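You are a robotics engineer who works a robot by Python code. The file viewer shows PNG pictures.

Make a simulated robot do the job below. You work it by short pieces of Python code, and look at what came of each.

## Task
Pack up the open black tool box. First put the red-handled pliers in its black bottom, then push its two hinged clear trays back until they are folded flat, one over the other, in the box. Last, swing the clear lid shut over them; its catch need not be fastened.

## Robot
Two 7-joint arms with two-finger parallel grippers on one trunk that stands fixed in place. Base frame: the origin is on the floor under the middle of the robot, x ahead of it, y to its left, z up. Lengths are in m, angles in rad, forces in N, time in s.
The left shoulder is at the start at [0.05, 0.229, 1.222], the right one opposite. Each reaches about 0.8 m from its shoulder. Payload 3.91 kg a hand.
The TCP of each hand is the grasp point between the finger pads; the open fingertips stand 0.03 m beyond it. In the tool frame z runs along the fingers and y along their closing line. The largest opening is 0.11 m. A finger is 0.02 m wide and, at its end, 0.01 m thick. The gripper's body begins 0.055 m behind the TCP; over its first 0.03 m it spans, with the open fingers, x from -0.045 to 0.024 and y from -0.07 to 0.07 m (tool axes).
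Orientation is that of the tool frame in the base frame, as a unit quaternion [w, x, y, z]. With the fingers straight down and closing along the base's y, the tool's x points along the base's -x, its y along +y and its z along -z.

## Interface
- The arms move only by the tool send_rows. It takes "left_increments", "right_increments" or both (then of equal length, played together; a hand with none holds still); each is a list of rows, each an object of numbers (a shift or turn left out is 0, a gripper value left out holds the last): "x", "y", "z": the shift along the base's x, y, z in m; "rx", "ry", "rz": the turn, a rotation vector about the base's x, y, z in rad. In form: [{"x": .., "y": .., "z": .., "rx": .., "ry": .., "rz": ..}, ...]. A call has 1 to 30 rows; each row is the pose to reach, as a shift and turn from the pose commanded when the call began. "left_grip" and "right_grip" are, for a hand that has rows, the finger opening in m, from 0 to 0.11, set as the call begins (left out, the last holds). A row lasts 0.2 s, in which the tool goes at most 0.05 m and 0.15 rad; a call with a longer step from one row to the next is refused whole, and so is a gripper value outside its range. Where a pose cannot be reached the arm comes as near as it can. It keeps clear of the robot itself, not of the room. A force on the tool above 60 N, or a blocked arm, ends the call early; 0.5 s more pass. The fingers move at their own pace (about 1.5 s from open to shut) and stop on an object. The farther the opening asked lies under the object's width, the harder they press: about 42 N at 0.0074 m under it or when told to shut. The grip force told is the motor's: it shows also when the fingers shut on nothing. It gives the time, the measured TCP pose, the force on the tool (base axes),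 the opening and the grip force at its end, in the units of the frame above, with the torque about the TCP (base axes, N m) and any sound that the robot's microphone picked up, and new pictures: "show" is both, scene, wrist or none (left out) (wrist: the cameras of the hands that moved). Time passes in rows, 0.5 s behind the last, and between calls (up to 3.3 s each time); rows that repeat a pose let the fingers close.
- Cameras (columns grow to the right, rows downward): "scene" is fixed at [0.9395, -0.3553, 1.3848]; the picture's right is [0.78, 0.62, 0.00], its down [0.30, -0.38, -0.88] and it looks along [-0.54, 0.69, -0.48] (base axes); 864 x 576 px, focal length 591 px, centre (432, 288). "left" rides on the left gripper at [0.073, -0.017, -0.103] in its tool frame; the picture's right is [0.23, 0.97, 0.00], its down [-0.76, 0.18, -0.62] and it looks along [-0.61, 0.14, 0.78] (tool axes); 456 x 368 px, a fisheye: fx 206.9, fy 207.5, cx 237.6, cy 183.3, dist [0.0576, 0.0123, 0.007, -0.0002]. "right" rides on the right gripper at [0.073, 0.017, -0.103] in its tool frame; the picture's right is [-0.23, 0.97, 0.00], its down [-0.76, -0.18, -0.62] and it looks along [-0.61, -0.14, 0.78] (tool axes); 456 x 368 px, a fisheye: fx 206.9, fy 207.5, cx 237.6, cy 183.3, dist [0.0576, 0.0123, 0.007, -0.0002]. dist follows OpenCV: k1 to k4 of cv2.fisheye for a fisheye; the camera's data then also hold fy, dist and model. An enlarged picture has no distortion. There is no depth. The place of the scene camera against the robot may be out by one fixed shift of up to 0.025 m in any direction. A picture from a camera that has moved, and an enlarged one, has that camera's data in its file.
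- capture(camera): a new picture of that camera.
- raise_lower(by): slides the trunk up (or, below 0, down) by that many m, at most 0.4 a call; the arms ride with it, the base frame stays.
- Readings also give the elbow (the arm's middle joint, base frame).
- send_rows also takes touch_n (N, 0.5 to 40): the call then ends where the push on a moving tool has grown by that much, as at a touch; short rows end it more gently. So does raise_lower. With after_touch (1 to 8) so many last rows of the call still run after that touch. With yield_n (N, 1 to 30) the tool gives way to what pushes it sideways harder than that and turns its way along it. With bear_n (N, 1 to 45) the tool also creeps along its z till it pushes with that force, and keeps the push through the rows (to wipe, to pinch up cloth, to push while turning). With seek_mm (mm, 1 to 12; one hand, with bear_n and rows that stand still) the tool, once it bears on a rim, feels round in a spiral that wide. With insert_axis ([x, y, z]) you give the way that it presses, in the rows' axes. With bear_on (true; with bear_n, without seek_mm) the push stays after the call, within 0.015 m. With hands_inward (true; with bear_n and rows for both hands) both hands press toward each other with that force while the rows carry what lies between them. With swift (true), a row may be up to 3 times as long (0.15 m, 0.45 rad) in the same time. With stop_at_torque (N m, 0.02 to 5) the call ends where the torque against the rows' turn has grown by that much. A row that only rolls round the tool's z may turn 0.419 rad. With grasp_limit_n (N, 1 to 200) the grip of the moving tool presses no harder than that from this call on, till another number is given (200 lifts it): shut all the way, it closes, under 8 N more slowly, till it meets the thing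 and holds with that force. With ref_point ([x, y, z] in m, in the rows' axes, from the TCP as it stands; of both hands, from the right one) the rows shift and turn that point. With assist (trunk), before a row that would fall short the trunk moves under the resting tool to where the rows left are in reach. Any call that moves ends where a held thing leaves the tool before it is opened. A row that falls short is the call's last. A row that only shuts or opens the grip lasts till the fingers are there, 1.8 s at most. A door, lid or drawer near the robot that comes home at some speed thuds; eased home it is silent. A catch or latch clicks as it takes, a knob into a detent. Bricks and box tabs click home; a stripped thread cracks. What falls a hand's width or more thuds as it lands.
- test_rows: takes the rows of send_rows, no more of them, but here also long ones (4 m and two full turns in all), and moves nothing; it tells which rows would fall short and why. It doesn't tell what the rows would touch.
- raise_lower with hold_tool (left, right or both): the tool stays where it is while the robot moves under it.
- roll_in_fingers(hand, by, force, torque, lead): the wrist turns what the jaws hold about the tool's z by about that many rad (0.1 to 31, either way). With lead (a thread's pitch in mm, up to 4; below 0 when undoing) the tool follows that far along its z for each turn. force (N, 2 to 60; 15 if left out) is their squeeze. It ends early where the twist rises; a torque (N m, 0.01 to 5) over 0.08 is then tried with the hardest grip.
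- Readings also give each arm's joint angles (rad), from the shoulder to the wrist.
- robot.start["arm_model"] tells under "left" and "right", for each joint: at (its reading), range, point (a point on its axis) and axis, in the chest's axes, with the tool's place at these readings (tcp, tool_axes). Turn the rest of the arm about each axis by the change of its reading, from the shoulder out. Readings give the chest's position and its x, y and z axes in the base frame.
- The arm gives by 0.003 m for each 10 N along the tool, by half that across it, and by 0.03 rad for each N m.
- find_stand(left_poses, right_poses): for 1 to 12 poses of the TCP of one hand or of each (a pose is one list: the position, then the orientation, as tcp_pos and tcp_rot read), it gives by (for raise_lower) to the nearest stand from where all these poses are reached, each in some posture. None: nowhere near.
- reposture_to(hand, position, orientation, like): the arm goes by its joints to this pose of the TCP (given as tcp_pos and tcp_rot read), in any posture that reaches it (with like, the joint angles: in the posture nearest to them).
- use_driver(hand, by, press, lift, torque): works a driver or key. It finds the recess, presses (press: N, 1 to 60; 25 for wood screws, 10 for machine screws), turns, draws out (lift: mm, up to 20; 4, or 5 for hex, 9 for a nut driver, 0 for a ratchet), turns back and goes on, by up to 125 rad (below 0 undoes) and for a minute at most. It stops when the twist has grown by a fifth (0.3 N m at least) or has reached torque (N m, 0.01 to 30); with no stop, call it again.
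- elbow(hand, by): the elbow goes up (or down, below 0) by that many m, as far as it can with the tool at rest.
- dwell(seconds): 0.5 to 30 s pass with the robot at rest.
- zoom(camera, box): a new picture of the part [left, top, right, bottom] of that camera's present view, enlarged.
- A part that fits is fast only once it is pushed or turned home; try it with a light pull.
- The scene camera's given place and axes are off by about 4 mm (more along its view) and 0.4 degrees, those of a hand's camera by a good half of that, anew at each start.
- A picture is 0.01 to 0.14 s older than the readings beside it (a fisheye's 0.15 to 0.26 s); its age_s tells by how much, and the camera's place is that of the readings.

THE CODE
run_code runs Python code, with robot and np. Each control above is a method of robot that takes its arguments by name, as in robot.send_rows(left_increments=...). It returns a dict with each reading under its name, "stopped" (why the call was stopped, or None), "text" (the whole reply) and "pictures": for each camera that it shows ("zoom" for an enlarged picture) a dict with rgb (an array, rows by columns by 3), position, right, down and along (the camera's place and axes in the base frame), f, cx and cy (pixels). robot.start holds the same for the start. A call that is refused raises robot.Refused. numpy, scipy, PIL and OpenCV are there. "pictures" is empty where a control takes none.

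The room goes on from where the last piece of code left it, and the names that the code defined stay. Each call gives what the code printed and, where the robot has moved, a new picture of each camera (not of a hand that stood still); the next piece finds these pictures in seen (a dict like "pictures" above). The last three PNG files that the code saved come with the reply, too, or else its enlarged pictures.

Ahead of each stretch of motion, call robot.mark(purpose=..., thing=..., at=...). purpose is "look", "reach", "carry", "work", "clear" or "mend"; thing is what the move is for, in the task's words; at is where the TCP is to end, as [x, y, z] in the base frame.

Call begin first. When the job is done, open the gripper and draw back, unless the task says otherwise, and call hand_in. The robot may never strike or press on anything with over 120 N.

Request:
begin()

```text
The code runs in /workdir/runs/start0.
time: 0.0
left_tcp_pos: [0.2853, 0.303, 1.2073]
left_tcp_rot: [0.0, 0.0, 1.0, 0.0]
left_contact_force: [0.5, -0.5, -0.3]
left_wrist_torque: [0.0, -0.03, -0.02]
left_finger_gap: 0.11
left_gripper_force: 0.1
left_joint angles: [0.124, 2.124, 0.323, 2.236, -0.866, 1.552, -2.426]
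left_elbow: [0.0496, 0.4897, 1.3893]
right_tcp_pos: [0.2883, 0.011, 1.3016]
right_tcp_rot: [0.0, -0.001, 1.0, 0.0]
right_contact_force: [0.6, 0.4, 0.0]
right_wrist_torque: [0.01, 0.0, 0.0]
right_finger_gap: 0.1101
right_gripper_force: 0.2
right_joint angles: [2.297, 0.234, -1.431, 1.696, -0.82, 1.745, -1.559]
right_elbow: [0.2783, -0.282, 1.4249]
trunk travel left (down, up): [-0.442, 0.061]
chest position: [0.0009, 0.0, 1.2217]
chest axes: [[1.0, 0.0004, 0.0], [-0.0004, 1.0, 0.0], [0.0, 0.0, 1.0]]
at 0 s; pictures: scene, right, left
```

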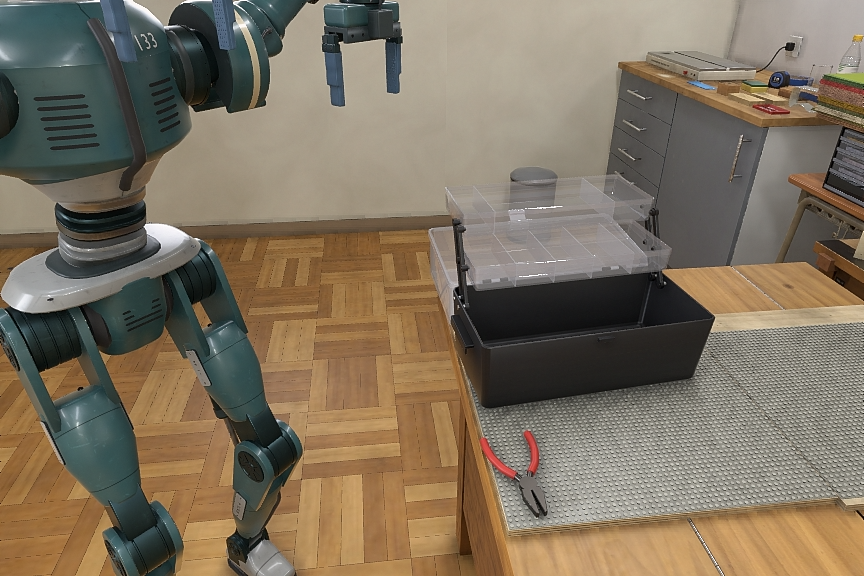

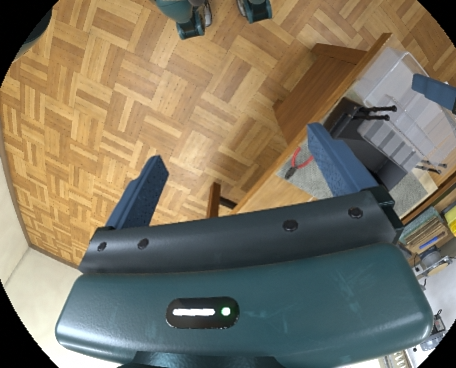

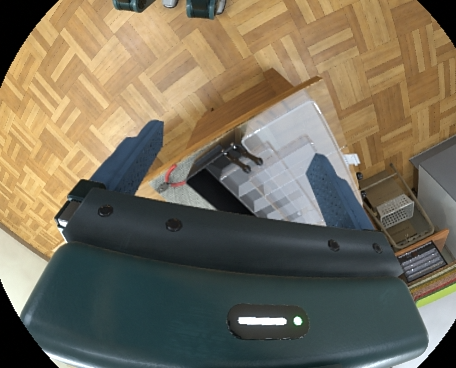

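```python
import json
from PIL import Image
print(robot.start.keys())
for k,v in robot.start['pictures'].items():
    print(k,{a:(np.round(b,4).tolist() if a!='rgb' and not isinstance(b,str) else '') for a,b in v.items()})
print(robot.start['arm_model'])
z1=robot.zoom(camera='scene',box=[410,150,740,420])
z2=robot.zoom(camera='scene',box=[450,410,600,530])
z3=robot.zoom(camera='left',box=[140,70,370,240])
for i,z in enumerate([z1,z2,z3]):
    print(z.keys(), z['pictures']['zoom']['rgb'].shape)
    Image.fromarray(z['pictures']['zoom']['rgb']).save(f'z{i}.png')
```

```text
dict_keys(['stopped', 'text', 'time', 'left_tcp_pos', 'left_tcp_rot', 'left_contact_force', 'left_wrist_torque', 'left_finger_gap', 'left_gripper_force', 'left_joint angles', 'left_elbow', 'right_tcp_pos', 'right_tcp_rot', 'right_contact_force', 'right_wrist_torque', 'right_finger_gap', 'right_gripper_force', 'right_joint angles', 'right_elbow', 'trunk travel left (down, up)', 'chest position', 'chest axes', 'pictures', 'arm_model'])
scene {'position': [0.9395, -0.3553, 1.3848], 'right': [0.7848, 0.6198, 0.0], 'down': [0.2991, -0.3787, -0.8759], 'along': [-0.5429, 0.6874, -0.4825], 'f': 591.2, 'cx': 432.0, 'cy': 288.0, 'age_s': 0.089, 'rgb': ''}
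right {'position': [0.2151, 0.0287, 1.4069], 'right': [0.2257, 0.9742, 0.0021], 'down': [0.761, -0.1776, 0.6239], 'along': [0.6082, -0.1393, -0.7815], 'f': 206.9, 'cx': 237.6, 'cy': 183.3, 'fy': 207.5, 'dist': [0.0576, 0.0123, 0.007, -0.0002], 'model': '', 'age_s': 0.258, 'rgb': ''}
left {'position': [0.212, 0.2869, 1.3109], 'right': [-0.2296, 0.9733, 0.0006], 'down': [0.7617, 0.1792, 0.6227], 'along': [0.606, 0.1434, -0.7825], 'f': 206.9, 'cx': 237.6, 'cy': 183.3, 'fy': 207.5, 'dist': [0.0576, 0.0123, 0.007, -0.0002], 'model': '', 'age_s': 0.174, 'rgb': ''}
{'left': {'at': [0.12305, 2.12424, 0.32289, 2.23489, -0.86603, 1.55177, -2.42601], 'range': [[-1.15192, 2.96706], [-0.40143, 2.56563], [-2.56563, 2.56563], [0.03491, 2.51327], [-2.86234, 2.86234], [-2.00713, 2.00713], [-3.00197, 3.00197]], 'point': [[0.05, 0.1646, 0.0], [0.05, 0.229, 0.0], [0.044, 0.3081, 0.0485], [0.0481, 0.4894, 0.1694], [0.1308, 0.4378, 0.1806], [0.2848, 0.304, 0.1767], [0.2848, 0.304, 0.1217]], 'axis': [[0.0, -1.0, 0.0], [0.9924, 0.0, 0.1228], [0.0646, -0.8507, -0.5217], [0.414, 0.4985, -0.7616], [-0.7548, 0.6557, 0.0189], [0.6558, 0.7549, -0.0001], [0.0, 0.0001, 1.0]], 'slides': [False, False, False, False, False, False, False], 'tcp': [0.2848, 0.304, -0.0133], 'tool_axes': [[-1.0, -0.0004, 0.0], [-0.0004, 1.0, -0.0001], [0.0, -0.0001, -1.0]]}, 'right': {'at': [2.29616, 0.23422, -1.4303, 1.69594, -0.81996, 1.74463, -1.55806], 'range': [[-1.15192, 2.96706], [-0.40143, 2.56563], [-2.56563, 2.56563], [0.03491, 2.51327], [-2.86234, 2.86234], [-2.00713, 2.00713], [-3.00197, 3.00197]], 'point': [[0.05, -0.1646, 0.0], [0.05, -0.229, 0.0], [0.1177, -0.2506, 0.06], [0.2772, -0.2817, 0.2052], [0.2907, -0.1894, 0.2354], [0.2881, 0.0115, 0.271], [0.2882, 0.0116, 0.216]], 'axis': [[0.0, -1.0, 0.0], [0.6634,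 0.0, -0.7483], [0.7279, -0.2321, 0.6453], [-0.6812, -0.1362, 0.7194], [-0.0124, 0.9846, 0.1746], [-0.9999, -0.0125, -0.0007], [0.0007, 0.0017, -1.0]], 'slides': [False, False, False, False, False, False, False], 'tcp': [0.2883, 0.0118, 0.081], 'tool_axes': [[-1.0, 0.0003, -0.0007], [0.0003, 1.0, 0.0017], [0.0007, 0.0017, -1.0]]}}
dict_keys(['stopped', 'text', '2.13 times; it has an f, cx and cy of its own', 'pictures']) (576, 864, 3)
dict_keys(['stopped', 'text', '4.80 times; it has an f, cx and cy of its own', 'pictures']) (576, 864, 3)
dict_keys(['stopped', 'text', '1.64 times; it has an f, cx and cy of its own', 'pictures']) (456, 456, 3)
at 0 s; pictures: z0.png, z1.png, z2.png
```

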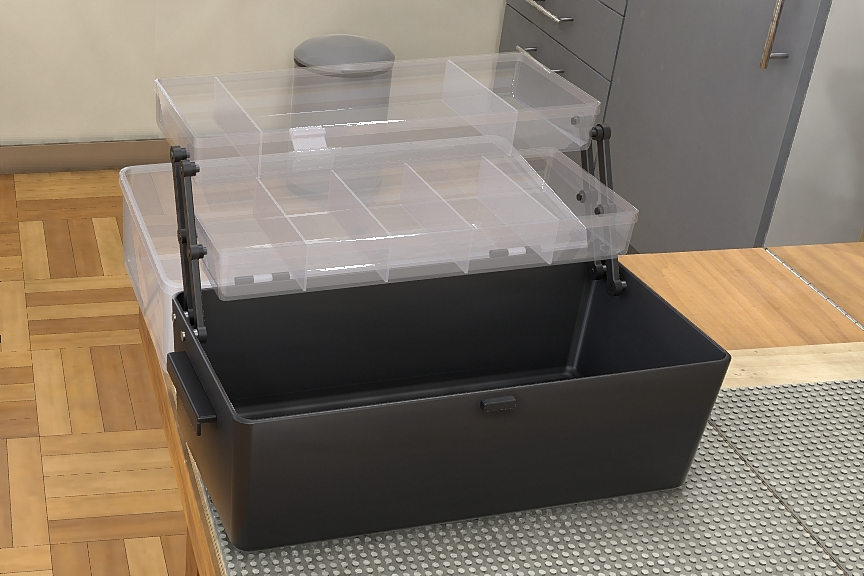

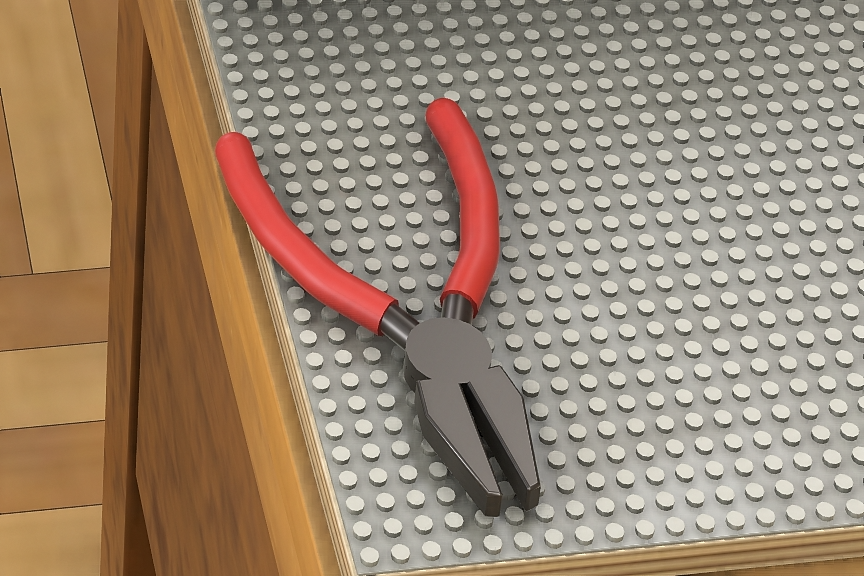

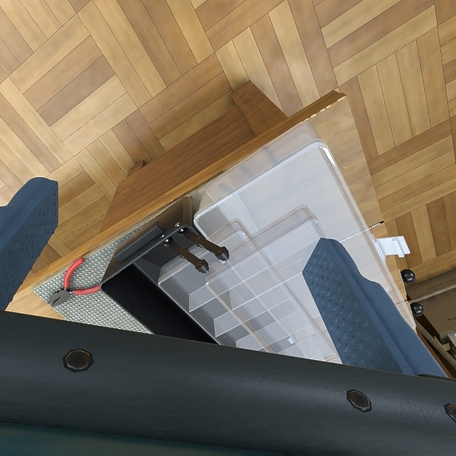

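```python
import cv2
P={}
def Z(name,cam,box,scale=1):
    z=robot.zoom(camera=cam,box=box)['pictures']['zoom']
    P[name]=z
    im=Image.fromarray(z['rgb'])
    if scale!=1: im=im.resize((int(im.width*scale),int(im.height*scale)),Image.LANCZOS)
    im.save(name+'.png'); return z
P['s1']=z1['pictures']['zoom'];P['s2']=z2['pictures']['zoom'];P['l1']=z3['pictures']['zoom']
P['S']=robot.start['pictures']['scene'];P['L0']=robot.start['pictures']['left'];P['R0']=robot.start['pictures']['right']
def ray(p,u,v):
    if isinstance(p,str): p=P[p]
    fy=p.get('fy',p['f'])
    if p.get('dist') is not None and np.any(p.get('dist')):
        K=np.array([[p['f'],0,p['cx']],[0,fy,p['cy']],[0,0,1]])
        x,y=cv2.fisheye.undistortPoints(np.array([[[u,v]]],float),K,np.array(p['dist'],float))[0,0]
    else:
        x=(u-p['cx'])/p['f'];y=(v-p['cy'])/fy
    d=np.array(p['right'])*x+np.array(p['down'])*y+np.array(p['along'])
    return np.array(p['position']),d/np.linalg.norm(d)
def proj(p,X):
    if isinstance(p,str): p=P[p]
    X=np.atleast_2d(X)-np.array(p['position'])
    c=np.stack([X@np.array(p['right']),X@np.array(p['down']),X@np.array(p['along'])],1)
    fy=p.get('fy',p['f'])
    if p.get('dist') is not None and np.any(p.get('dist')):
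        r=np.hypot(c[:,0],c[:,1]);th=np.arctan2(r,c[:,2]);k=p['dist']
        td=th*(1+k[0]*th**2+k[1]*th**4+k[2]*th**6+k[3]*th**8)
        x=c[:,0]/r*td;y=c[:,1]/r*td
    else: x=c[:,0]/c[:,2];y=c[:,1]/c[:,2]
    return np.stack([x*p['f']+p['cx'],y*fy+p['cy']],1)
def tri(*obs):
    A=np.zeros((3,3));b=np.zeros(3);rs=[ray(*o) for o in obs]
    for o,d in rs:
        M=np.eye(3)-np.outer(d,d);A+=M;b+=M@o
    X=np.linalg.solve(A,b)
    return X.round(4),[round(float(np.linalg.norm(np.cross(X-o,d))),4) for o,d in rs]
def onz(p,u,v,z):
    o,d=ray(p,u,v);return (o+d*(z-o[2])/d[2]).round(4)
Z('l2','left',[150,125,270,225],2)
Z('r1','right',[270,40,456,200],2)
Z('s3','scene',[420,170,560,370])
for k in ['l1','l2','r1']: print({a:b for a,b in P[k].items() if a!='rgb'})
```

```text
{'position': array([0.212 , 0.2869, 1.3109]), 'right': array([-2.296e-01,  9.733e-01,  6.000e-04]), 'down': array([0.7617, 0.1792, 0.6227]), 'along': array([ 0.606 ,  0.1434, -0.7825]), 'f': 339.9, 'cx': 186.6, 'cy': 289.1, 'age_s': 0.174}
{'position': array([0.212 , 0.2869, 1.3109]), 'right': array([-2.296e-01,  9.733e-01,  6.000e-04]), 'down': array([0.7617, 0.1792, 0.6227]), 'along': array([ 0.606 ,  0.1434, -0.7825]), 'f': 738.9, 'cx': 336.5, 'cy': 260.5, 'age_s': 0.174}
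{'position': array([0.2151, 0.0287, 1.4069]), 'right': array([0.2257, 0.9742, 0.0021]), 'down': array([ 0.761 , -0.1776,  0.6239]), 'along': array([ 0.6082, -0.1393, -0.7815]), 'f': 201.9, 'cx': 23.0, 'cy': 432.6, 'age_s': 0.258}
at 0 s; pictures: l2.png, r1.png, s3.png
```

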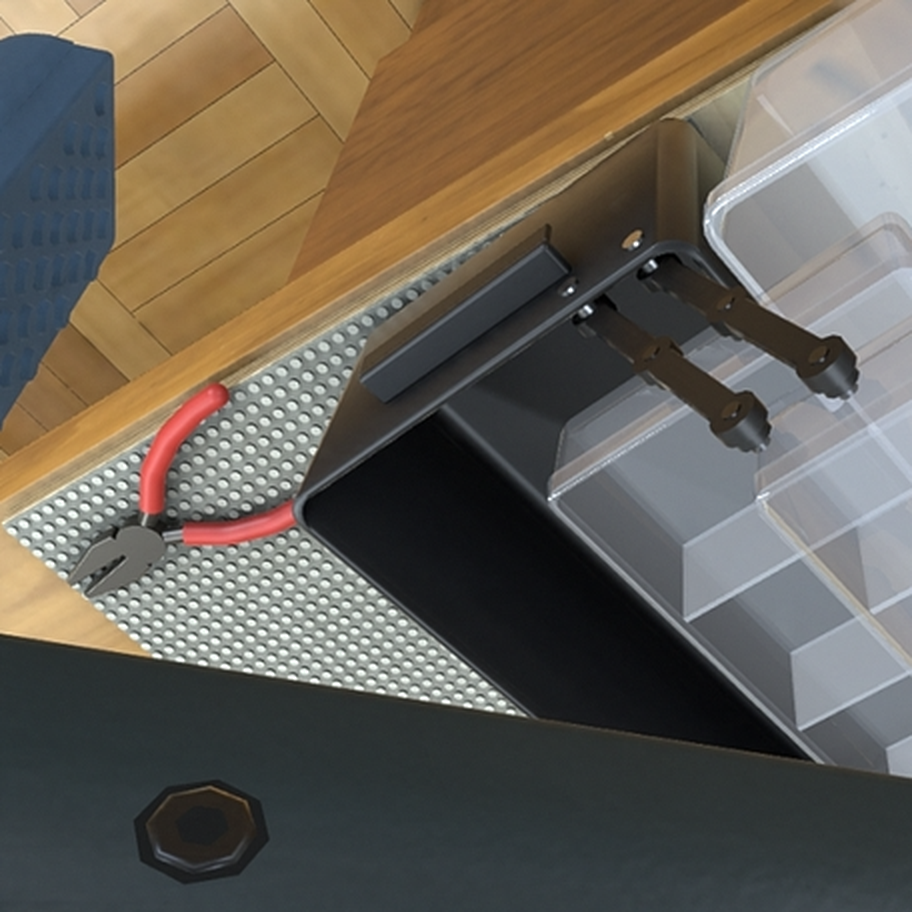

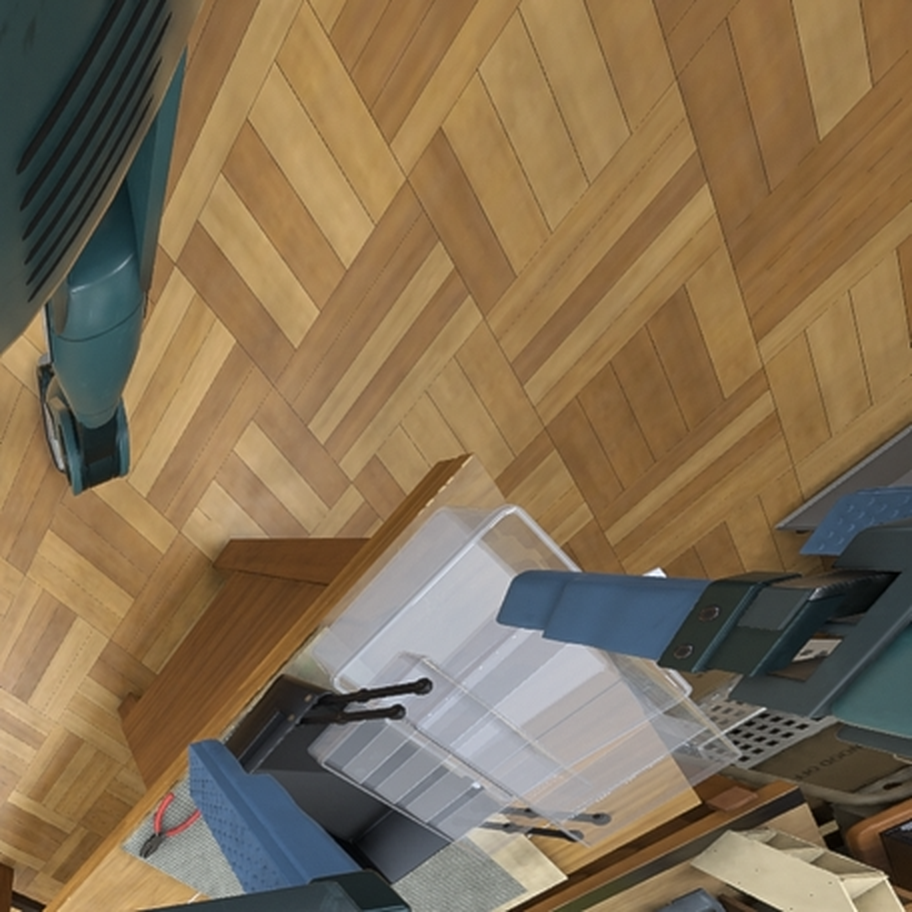

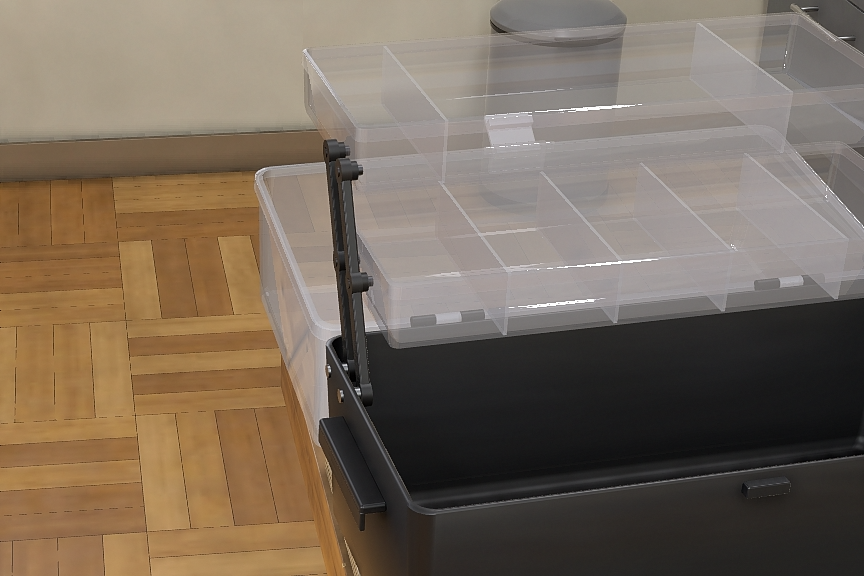

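```python
pts={
'boxFL':[('s3',422,513),('l2',149,255)],
'matC':[('S',508,531),('l2',2,262),('r1',61.5,423.5)],
'pivot':[('s2',448,350),('l2',70,274)],
'hL':[('s2',232,142),('l2',109,197)],
'linkTF':[('s3',341,170),('l2',366.5,206)],
'linkTB':[('s3',326,150),('l2',411,177)],
'linkMF':[('s3',351,283),('l2',326,175.5)],
'linkMB':[('s3',336,259),('l2',363,151)],
'scrF':[('s3',340,396),('l2',284,144)],
'scrB':[('s3',328,371),('l2',316,120)],
'lidC':[('s3',259,172),('l1',322,143),('r1',256,254)],
'lidC2':[('l1',322,143),('r1',256,254)],
'tabC':[('l1',345,94),('r1',235.5,227.5)],
'tray1FL':[('s3',390,278),('l2',275,249)],
'tray2FL':[('s3',358,127),('l2',379,249)],
'tray2BL':[('s3',305,49),('l1',305,206)],
'catch':[('s1',307,128),('l1',406,245)],
}
for k,v in pts.items(): print(k,*tri(*v))
# the fingertips as a check of the scene camera
print(proj('S',[[0.2853,0.303+0.06,1.1773],[0.2853,0.303-0.06,1.1773],[0.2883,0.011-0.06,1.2716],[0.2883,0.011+0.06,1.2716]]))
Z('s4','scene',[300,30,420,120])
Z('s5','scene',[590,160,730,330])
Z('l3','left',[230,80,370,220],2)
```

```text
boxFL [0.5633 0.2365 0.8988] [0.0071, 0.0071]
matC [0.705  0.0802 0.7711] [0.0089, 0.0018, 0.0094]
pivot [0.6926 0.1519 0.7889] [0.0054, 0.0054]
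hL [0.6002 0.1833 0.7869] [0.0061, 0.0061]
linkTF [0.4211 0.3571 1.003 ] [0.0093, 0.0093]
linkTB [0.3985 0.3737 1.004 ] [0.0091, 0.0091]
linkMF [0.4422 0.3399 0.9462] [0.0088, 0.0088]
linkMB [0.42   0.3563 0.9484] [0.0086, 0.0086]
scrF [0.4569 0.3138 0.8913] [0.0069, 0.0069]
scrB [0.4354 0.3307 0.892 ] [0.0075, 0.0075]
lidC [0.2855 0.4521 0.9298] [0.0123, 0.0055, 0.0107]
lidC2 [0.2881 0.4668 0.8958] [0.0021, 0.0021]
tabC [0.2466 0.5382 0.7316] [0.0032, 0.0032]
tray1FL [0.4833 0.3184 0.9706] [0.0084, 0.0084]
tray2FL [0.4278 0.364  1.028 ] [0.0089, 0.0089]
tray2BL [0.3279 0.4351 1.0279] [0.0173, 0.0173]
catch [0.3745 0.6213 0.9404] [0.0113, 0.0113]
[[389.50667197 109.87429392]
 [334.71931091 123.92216698]
 [125.06347194  85.79014152]
 [223.88014984  71.26262911]]
at 0 s; pictures: s4.png, s5.png, l3.png
```

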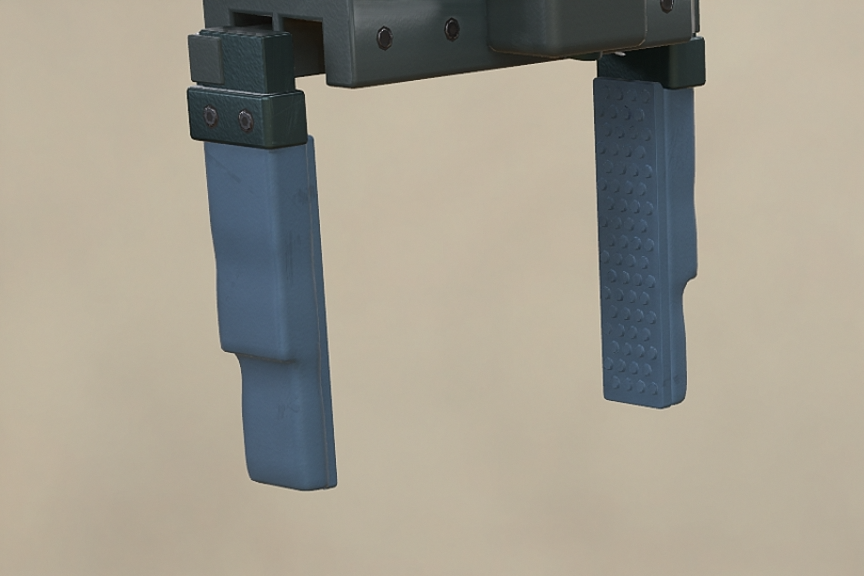

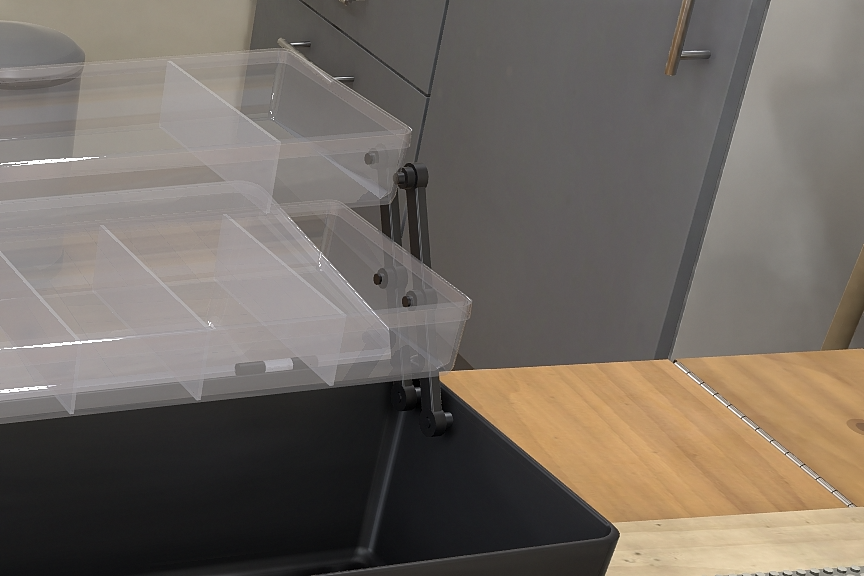

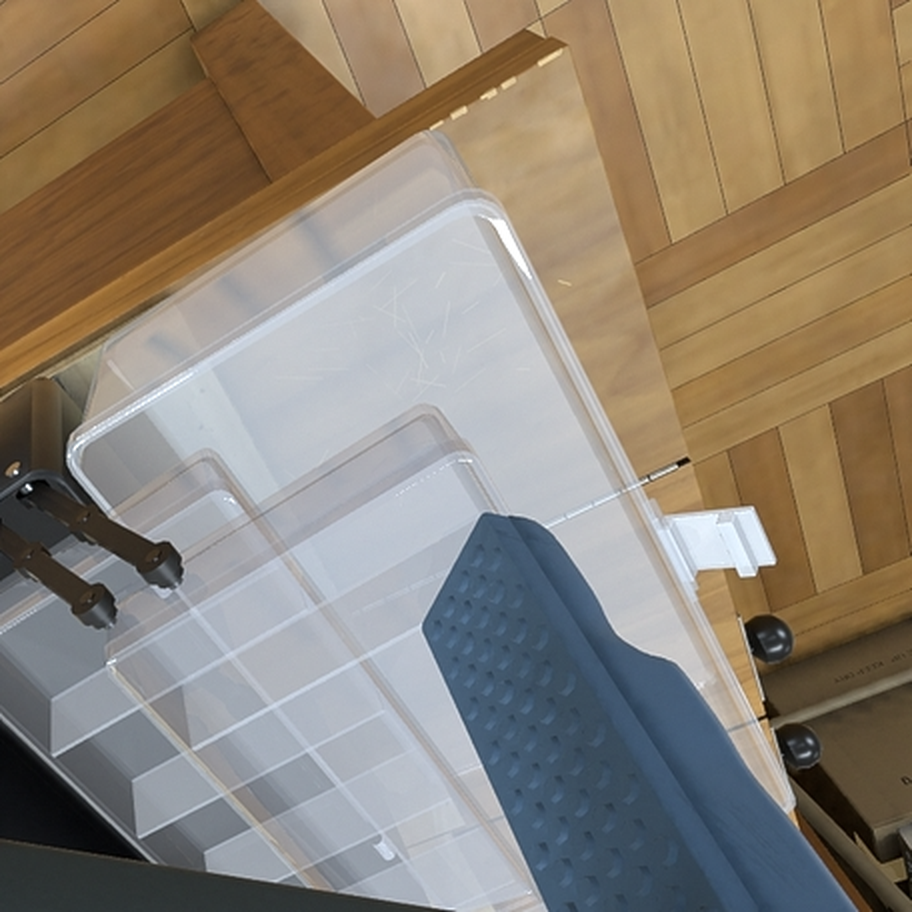

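```python
Z('s6','scene',[90,0,250,100])
Z('r2','right',[325,85,405,150],2)
Z('r3','right',[270,135,330,200],2)
```

```text
at 0 s; pictures: s6.png, r2.png, r3.png
```

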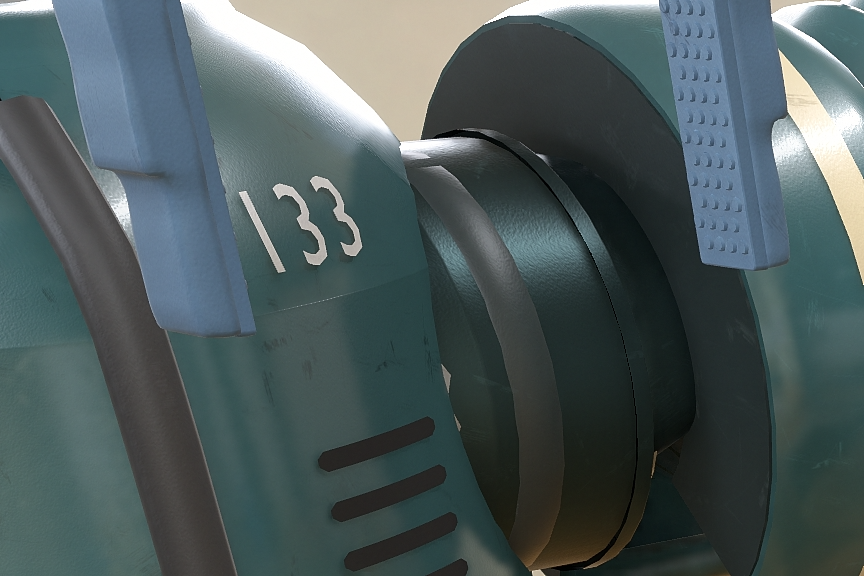

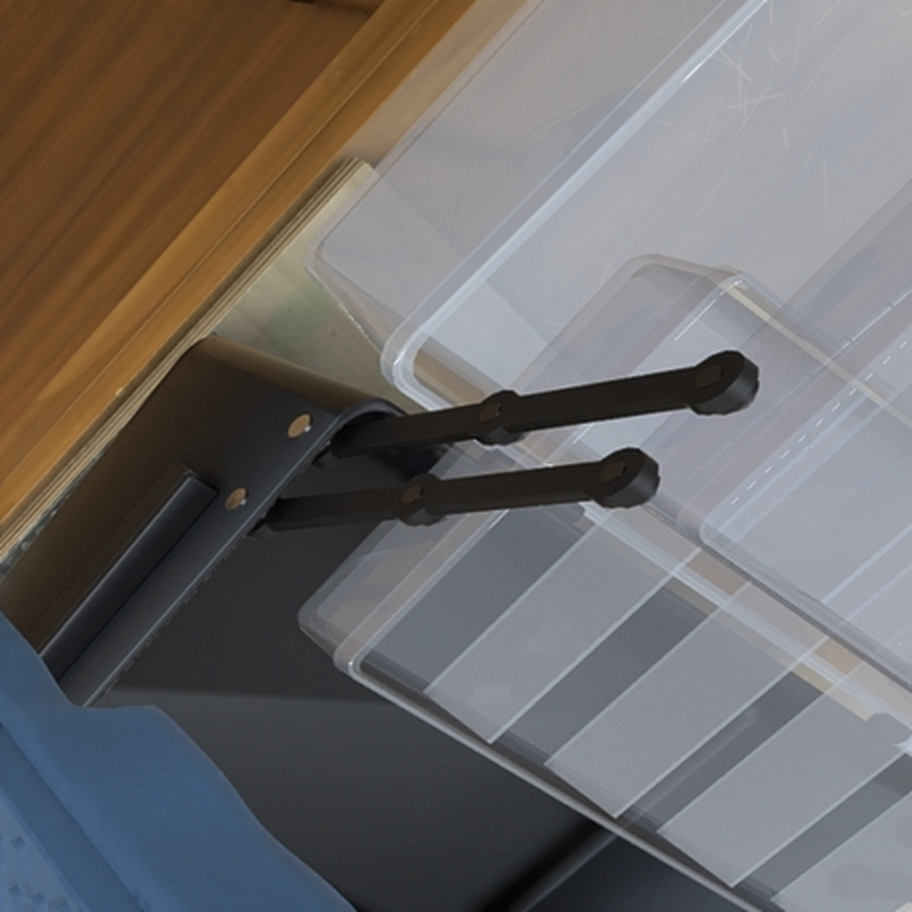

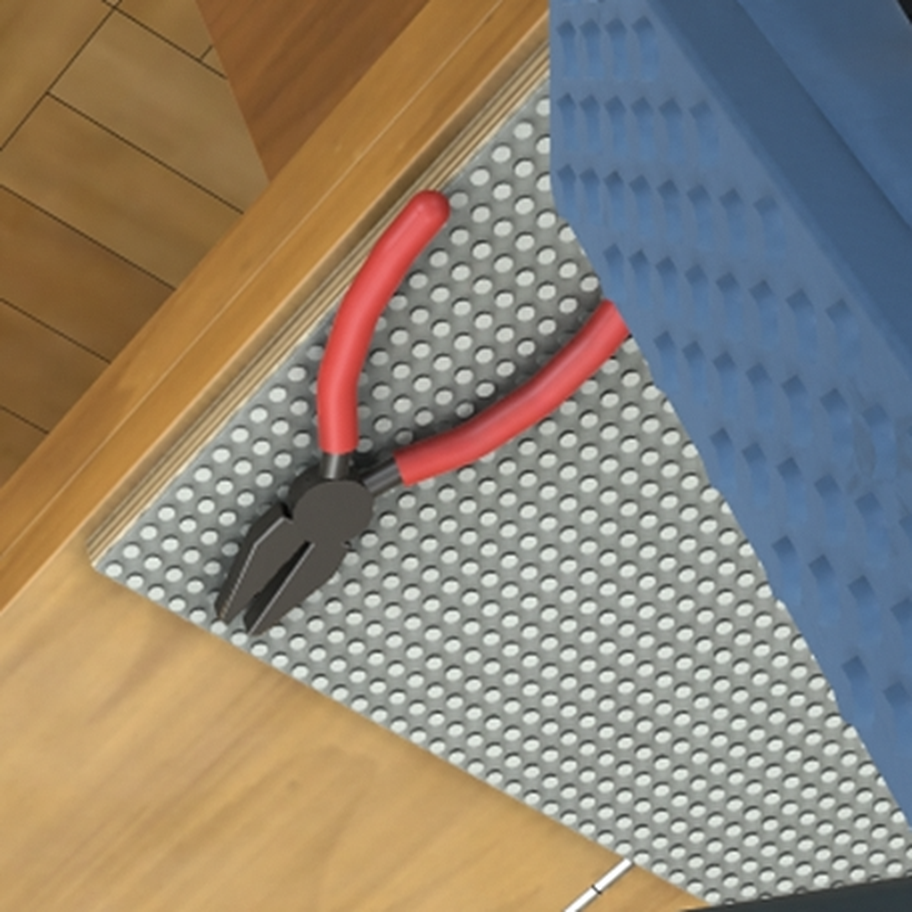

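```python
from scipy.optimize import least_squares
from scipy.spatial.transform import Rotation as Rot
import copy
P0=copy.deepcopy(P)
pts={
'boxFL':[('s3',420,512),('l2',149,255)],
'matC':[('S',508,531),('l2',2,262),('r3',47.5,284)],
'pivot':[('s2',448,348),('l2',70,274),('r3',166,256)],
'hL':[('s2',232,146),('l2',108,198),('r3',215,105)],
'linkTF':[('s3',340,170),('l2',366.5,206),('r2',306.5,236)],
'linkTB':[('s3',326,150),('l2',411,177),('r2',354,188)],
'linkMF':[('s3',351,283),('l2',326,175.5),('r2',206.5,247.5)],
'linkMB':[('s3',336,259),('l2',363,151),('r2',245,206)],
'scrF':[('s3',340,396),('l2',284,144),('r2',118,249.5)],
'scrB':[('s3',328,371),('l2',316,120),('r2',150,213)],
'lidC':[('s3',259,172),('l3',243,100),('r1',256,254)],
'tabC':[('l3',283,23),('r1',235.5,227.5)],
'tray1FL':[('s3',390,278),('l2',275,249),('r2',176,335)],
'tray2FL':[('s3',358,127),('l2',379,249)],
'tray2BL':[('s3',305,49),('l3',235,228)],
}
known=[(('s4',605,399),(0.2753,0.358,1.1773)),(('s4',667,408),(0.2953,0.358,1.1773)),(('s4',337,487),(0.2953,0.248,1.1773)),
(('s6',255,333),(0.2983,-0.044,1.2716)),(('s6',701,263),(0.2783,0.066,1.2716)),(('s6',757,270),(0.2983,0.066,1.2716))]
def camof(n): return {'s':0,'l':1,'r':2}[n[0].lower()]
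def adj(p,x):
    q=dict(p);R=Rot.from_rotvec(x[3:6]).as_matrix()
    q['position']=np.array(p['position'])+x[:3]
    for k in ['right','down','along']: q[k]=R@np.array(p[k])
    return q
names=list(pts)
X0=np.array([tri(*pts[k])[0] for k in names])
def res(x):
    c=x[:18].reshape(3,6);X=x[18:].reshape(-1,3);r=[]
    for k,Xk in zip(names,X):
        for n,u,v in pts[k]:
            p=adj(P0[n],c[camof(n)]);r+=list((proj(p,Xk)[0]-[u,v])/p['f']/0.002)
    for (n,u,v),Xk in known:
        p=adj(P0[n],c[0]);r+=list((proj(p,np.array(Xk))[0]-[u,v])/p['f']/0.002)
    r+=list(c[0,:3]/0.015)+list(c[0,3:]/0.005)
    for i in (1,2): r+=list(c[i,:3]/0.002)+list(c[i,3:]/0.003)
    return np.array(r)
s=least_squares(res,np.r_[np.zeros(18),X0.ravel()])
C=s.x[:18].reshape(3,6);print(C.round(4),s.cost)
for k,Xk in zip(names,s.x[18:].reshape(-1,3)): print(k,Xk.round(4))
print(np.round(s.fun,1))
for n in P0: P[n]=adj(P0[n],C[camof(n)])
```

```text
[[ 0.0003 -0.0079 -0.0214 -0.0029 -0.0019  0.0024]
 [ 0.0009 -0.0014 -0.0012 -0.0005  0.0012 -0.0052]
 [-0.0014  0.0011  0.0012  0.0007 -0.0009  0.0053]] 12.645951716754714
boxFL [0.5694 0.2265 0.882 ]
matC [0.7121 0.073  0.7586]
pivot [0.6982 0.1407 0.7735]
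hL [0.6074 0.1716 0.7693]
linkTF [0.4254 0.3511 0.9833]
linkTB [0.4032 0.3689 0.9828]
linkMF [0.447  0.3334 0.9262]
linkMB [0.4245 0.3505 0.9274]
scrF [0.4618 0.3069 0.871 ]
scrB [0.4397 0.3244 0.8713]
lidC [0.2844 0.4571 0.9106]
tabC [0.2457 0.5336 0.7417]
tray1FL [0.4903 0.3106 0.9517]
tray2FL [0.433  0.3587 1.0092]
tray2BL [0.3333 0.4428 1.0101]
[ 0.1 -0.1 -0.1 -0.1  0.6 -0.2 -0.4 -0.2 -0.1 -0.3 -0.1  0.1 -0.1 -0.7
  0.5  0.8 -0.2  0.1  0.  -0.2  0.2  0.3 -0.4  0.2  0.1 -0.3  0.1  0.5
 -0.1  0.6 -0.3 -0.1  0.4  0.1 -0.7  0.2  0.3  0.3 -0.2  0.  -0.4  0.3
  0.   0.   0.1  0.1  0.1 -0.2  0.1 -0.6  0.1  0.6 -0.2 -0.2  0.3 -0.2
 -0.2  0.3  0.3 -0.8  0.2  0.8 -0.7 -0.8 -0.1  0.3 -0.1 -0.3  0.2  0.5
 -0.5  0.7  0.2 -0.8  0.2 -0.2 -0.1 -0.1  0.6 -0.4 -0.1 -0.2 -0.1  0.3
 -0.4  0.5  0.8  0.   0.8 -0.4 -0.6 -0.1 -0.8  0.   0.  -0.5 -1.4 -0.6
 -0.4  0.5  0.5 -0.7 -0.6 -0.2  0.4 -1.7 -0.7  0.6  0.6  0.2 -0.3  1.8]
at 0 s; pictures: none, as the robot has not moved
```

```python
zr=0.882
a=onz('s1',262,422,zr);b=onz('s1',715,362,zr)
print(a,b,np.degrees(np.arctan2(*(b-a)[1::-1])))
a2=onz('s3',410,503,zr);b2=onz('s3',328,345,zr);print(a2,b2,np.degrees(np.arctan2(*(b2-a2)[1::-1])))
a3=onz('s5',617,528,zr);b3=onz('s5',445,382,zr);print(a3,b3,np.degrees(np.arctan2(*(b3-a3)[1::-1])))
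th=np.arctan2(*(b-a)[1::-1])
U=np.array([np.cos(th),np.sin(th),0]);W=np.array([-np.sin(th),np.cos(th),0]);ZZ=np.array([0,0,1.])
O=a+U*((a2-a)@U);O[2]=0
def toB(X): X=np.array(X)-O;return np.array([X@U,X@W,X[2]]).round(4)
def frB(u,w,z): return O+u*U+w*W+z*ZZ
print('O',O,U,W)
for k,Xk in zip(names,s.x[18:].reshape(-1,3)): print(k,toB(Xk))
print('right wall',toB(a3),toB(b3))
print('back wall',toB(onz('s3',350,336,zr)),toB(onz('s1',560,264,zr)))
print('hinges',toB(onz('s3',447,317,zr+0.003)),toB(onz('s3',790,282,zr+0.003)))
print('bottom',toB(onz('s1',250,550,0.76)),toB(onz('s1',678,489,0.76)))
print('inner floor corner',toB(onz('s1',572,376,0.765)))
print('tray2 R',toB(onz('s5',411,130,1.01)),toB(onz('s5',288,48,1.01)))
print('tray1 R',toB(onz('s5',471,301,0.952)),toB(onz('s5',335,200,0.952)))
print('tray1 BL',tri(('l3',115,246),('r2',368,139)),toB(tri(('l3',115,246),('r2',368,139))[0]))
print('tray1 BL bot',toB(tri(('l3',104,225),('r2',324,128))[0]))
print('tray1 FL bot',toB(tri(('s3',392,346),('r2',150,310))[0]))
print('lid hinge corner',toB(tri(('l3',35,226),('r2',192,182))[0]))
print('lid bottom hinge corner',toB(tri(('l3',53,176),('r2',155,133))[0]))
print('lid bottom far corner',toB(tri(('l3',217,66),('r1',222,254))[0]))
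print('catch tip',tri(('s3',486,116),('l3',377,253)),toB(tri(('s3',486,116),('l3',377,253))[0]),toB(tri(('s3',532,114),('l3',388,282))[0]))
print('lid far right',toB(onz('s5',262,184,0.911)))
for n,(u,v) in dict(pivot=(448,348),hL=(232,146),hR=(443,112),hLm=(290,250),hRm=(480,215),hL0=(385,315),hR0=(460,298),tip1=(492,495),tip2=(535,487)).items():
    X=onz('s2',u,v,0.7735 if n in('pivot','tip1','tip2') else 0.768);print(n,X,toB(X))
```

```text
[0.5799 0.2346 0.882 ] [0.7932 0.4994 0.882 ] 51.14808370664863
[0.5611 0.2296 0.882 ] [0.4333 0.3335 0.882 ] 140.88926708112243
[0.7982 0.5176 0.882 ] [0.686  0.6122 0.882 ] 139.8645144377605
O [0.57005922 0.22238323 0.        ] [0.62730972 0.77876987 0.        ] [-0.77876987  0.62730972  0.        ]
boxFL [0.0028 0.003  0.882 ]
matC [-0.0272 -0.2043  0.7586]
pivot [ 0.0168 -0.1511  0.7735]
hL [-0.0162 -0.0609  0.7693]
linkTF [0.0095 0.1934 0.9833]
linkTB [0.0094 0.2218 0.9828]
linkMF [0.0092 0.1655 0.9262]
linkMB [0.0085 0.1937 0.9274]
scrF [-0.0021  0.1373  0.871 ]
scrB [-0.0023  0.1655  0.8713]
lidC [0.0036 0.3697 0.9106]
tabC [0.0389 0.4478 0.7417]
tray1FL [0.0187 0.1174 0.9517]
tray2FL [0.0202 0.1922 1.0092]
tray2BL [0.0231 0.3226 1.0101]
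right wall [0.373  0.0075 0.882 ] [0.3763 0.1542 0.882 ]
back wall [0.016  0.1837 0.882 ] [0.3249 0.1619 0.882 ]
hinges [0.0767 0.1884 0.885 ] [0.2971 0.1852 0.885 ]
bottom [0.0179 0.0142 0.76  ] [0.3613 0.0094 0.76  ]
inner floor corner [0.3603 0.1664 0.765 ]
tray2 R [0.3508 0.1875 1.01  ] [0.3538 0.3192 1.01  ]
tray1 R [0.3477 0.1094 0.952 ] [0.3482 0.2389 0.952 ]
tray1 BL (array([0.393 , 0.3976, 0.9448]), [0.0, 0.0]) [0.0254 0.2478 0.9448]
tray1 BL bot [0.0199 0.2456 0.9171]
tray1 FL bot [0.0217 0.1183 0.9109]
lid hinge corner [0.0034 0.1921 0.8773]
lid bottom hinge corner [0.0096 0.2111 0.7899]
lid bottom far corner [0.0063 0.376  0.8196]
catch tip (array([0.3646, 0.6102, 0.9205]), [0.0004, 0.0004]) [0.1731 0.4033 0.9205] [0.2072 0.4022 0.9196]
lid far right [0.3753 0.3605 0.911 ]
pivot [0.6982 0.141  0.7735] [ 0.017  -0.1508  0.7735]
hL [0.6067 0.1733 0.768 ] [-0.0152 -0.0593  0.768 ]
hR [0.6481 0.2244 0.768 ] [ 0.0505 -0.0595  0.768 ]
hLm [0.6427 0.1491 0.768 ] [-0.0115 -0.1025  0.768 ]
hRm [0.678  0.1943 0.768 ] [ 0.0458 -0.1017  0.768 ]
hL0 [0.6764 0.1451 0.768 ] [ 0.0065 -0.1313  0.768 ]
hR0 [0.6894 0.1633 0.768 ] [ 0.0289 -0.13    0.768 ]
tip1 [0.7316 0.1058 0.7735] [ 0.0105 -0.1989  0.7735]
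tip2 [0.7389 0.1148 0.7735] [ 0.0221 -0.199   0.7735]
at 0 s; pictures: none, as the robot has not moved
```

```python
Z('s7','scene',[290,0,440,110])
Z('s8','scene',[480,185,560,240])
Z('l4','left',[325,135,375,185],2)
```

```text
at 0 s; pictures: s7.png, s8.png, l4.png
```

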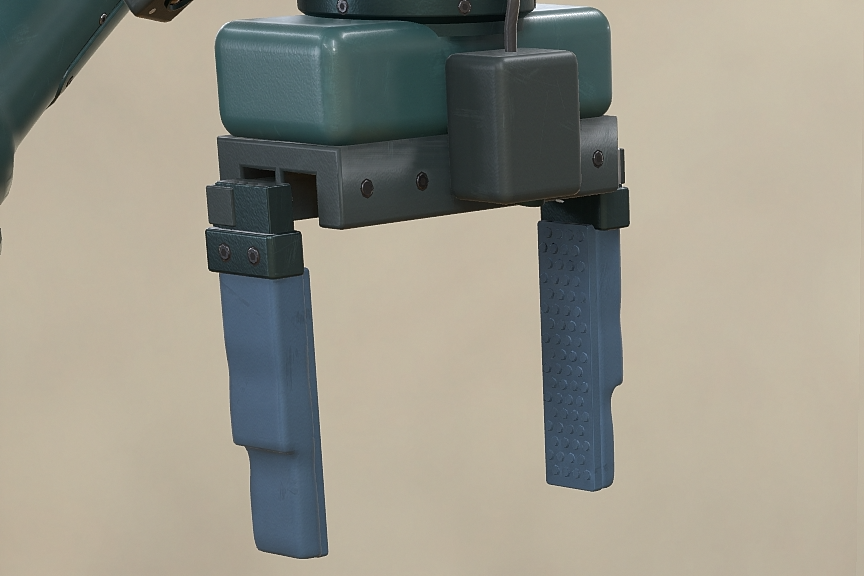

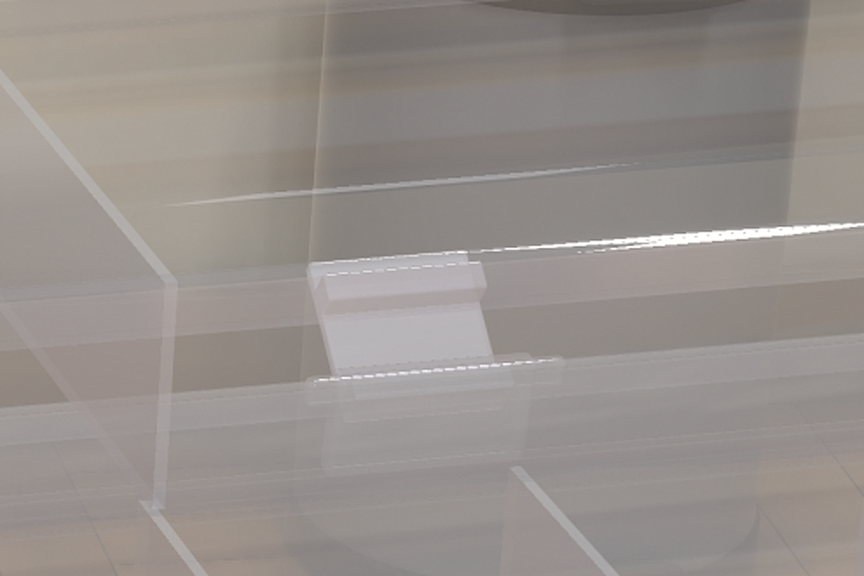

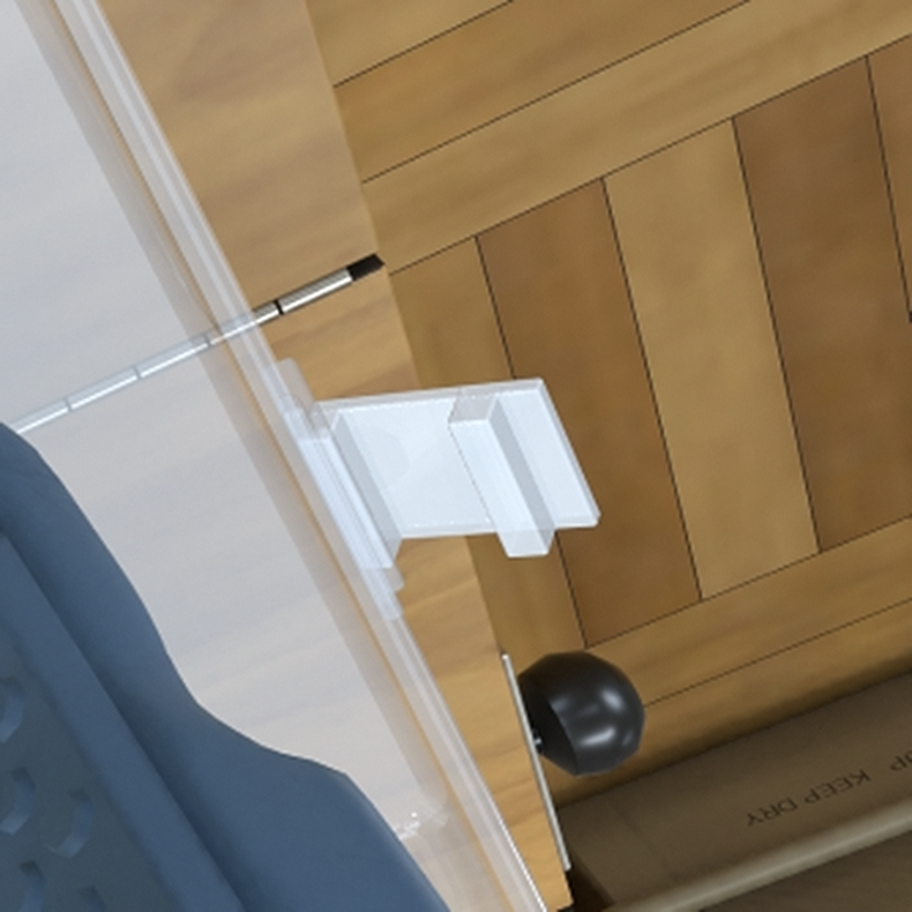

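```python
def onplane(p,u,v,p0,n):
    o,d=ray(p,u,v);n=np.array(n,float);return o+d*((np.array(p0)-o)@n)/(d@n)
T=np.array([0.2853,0.303,1.2073])
for n,(u,v,dx) in dict(railBL=(340,229,0.024),railTL=(338,146,0.024),railTR=(617,116,0.024),greenTL=(345,22,0.024),greenTR=(610,12,0.024),motBL=(505,203,0.045),motBR=(580,192,0.045),motTR=(578,52,0.045),tipN=(328,555,0.01),tipF=(598,491,0.01),stepF=(622,384,0.01),tipFo=(612,486,0.01),carF=(629,226,0.013)).items():
    print(n,(onplane('s7',u,v,T+[dx,0,0],[1,0,0])-T).round(4))
AM=robot.start['arm_model']
def fk(hand,q,chz=1.2217,full=False):
    m=AM[hand];R=np.eye(3);t=np.zeros(3);pts=[]
    for i in range(7):
        p=np.array(m['point'][i]);pts.append(R@p+t)
        Ri=Rot.from_rotvec(np.array(m['axis'][i])*(q[i]-m['at'][i])).as_matrix()
        t=R@(p-Ri@p)+t;R=R@Ri
    off=np.array([0.0009,0,chz])
    pos=R@np.array(m['tcp'])+t+off;Rt=R@np.array(m['tool_axes']).T
    return (pos,Rt,np.array(pts)+off) if full else (pos,Rt)
def ik(hand,pos,R,q0,chz=1.2217,wq=0.003):
    rg=np.array(AM[hand]['range']);q0=np.clip(q0,rg[:,0]+0.051,rg[:,1]-0.051)
    def f(q):
        p,Rt=fk(hand,q,chz);return np.r_[p-pos,0.2*Rot.from_matrix(Rt@R.T).as_rotvec(),wq*(q-q0)]
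    s=least_squares(f,q0,bounds=(rg[:,0]+0.05,rg[:,1]-0.05))
    return s.x,np.linalg.norm(s.fun[:6])
def quat(R): q=Rot.from_matrix(R).as_quat();return [q[3],q[0],q[1],q[2]]
def mat(q): return Rot.from_quat([q[1],q[2],q[3],q[0]]).as_matrix()
def frame(z,y):
    z=np.array(z,float);z/=np.linalg.norm(z);y=np.array(y,float);y=y-z*(y@z);y/=np.linalg.norm(y);return np.stack([np.cross(y,z),y,z],1)
def pose(p,R): return [float(a) for a in list(p)+quat(R)]
d2r=np.radians
for lean in (0,15,30):
    z=-ZZ*np.cos(d2r(lean))-W*np.sin(d2r(lean))
    r=robot.find_stand(left_poses=[pose(frB(0.017,-0.115,0.762)-0.03*z,frame(z,U))]);print('pick',lean,r['text'])
    z=-ZZ*np.cos(d2r(lean))+W*np.sin(d2r(lean))
    r=robot.find_stand(left_poses=[pose(frB(0.1,0.085,0.77)-0.03*z,frame(z,U))]);print('place',lean,r['text'])
```

```text
railBL [ 0.024  -0.0471  0.0799]
railTL [ 0.024  -0.0459  0.0998]
railTR [0.024  0.0639 0.0999]
greenTL [ 0.024  -0.0407  0.1285]
greenTR [0.024  0.062  0.1265]
motBL [ 0.045  -0.0062  0.0842]
motBR [0.045  0.0238 0.0845]
motTR [0.045  0.0246 0.1191]
tipN [ 0.01   -0.0462 -0.0052]
tipF [ 0.01    0.0672 -0.0048]
stepF [0.01   0.0794 0.0245]
tipFo [ 0.01    0.0736 -0.0043]
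carF [0.013  0.0807 0.0687]
pick 0 by: None
place 0 by: -0.2
pick 15 by: -0.2
place 15 by: -0.2
pick 30 by: -0.2
place 30 by: None
at 0 s; pictures: scene
```

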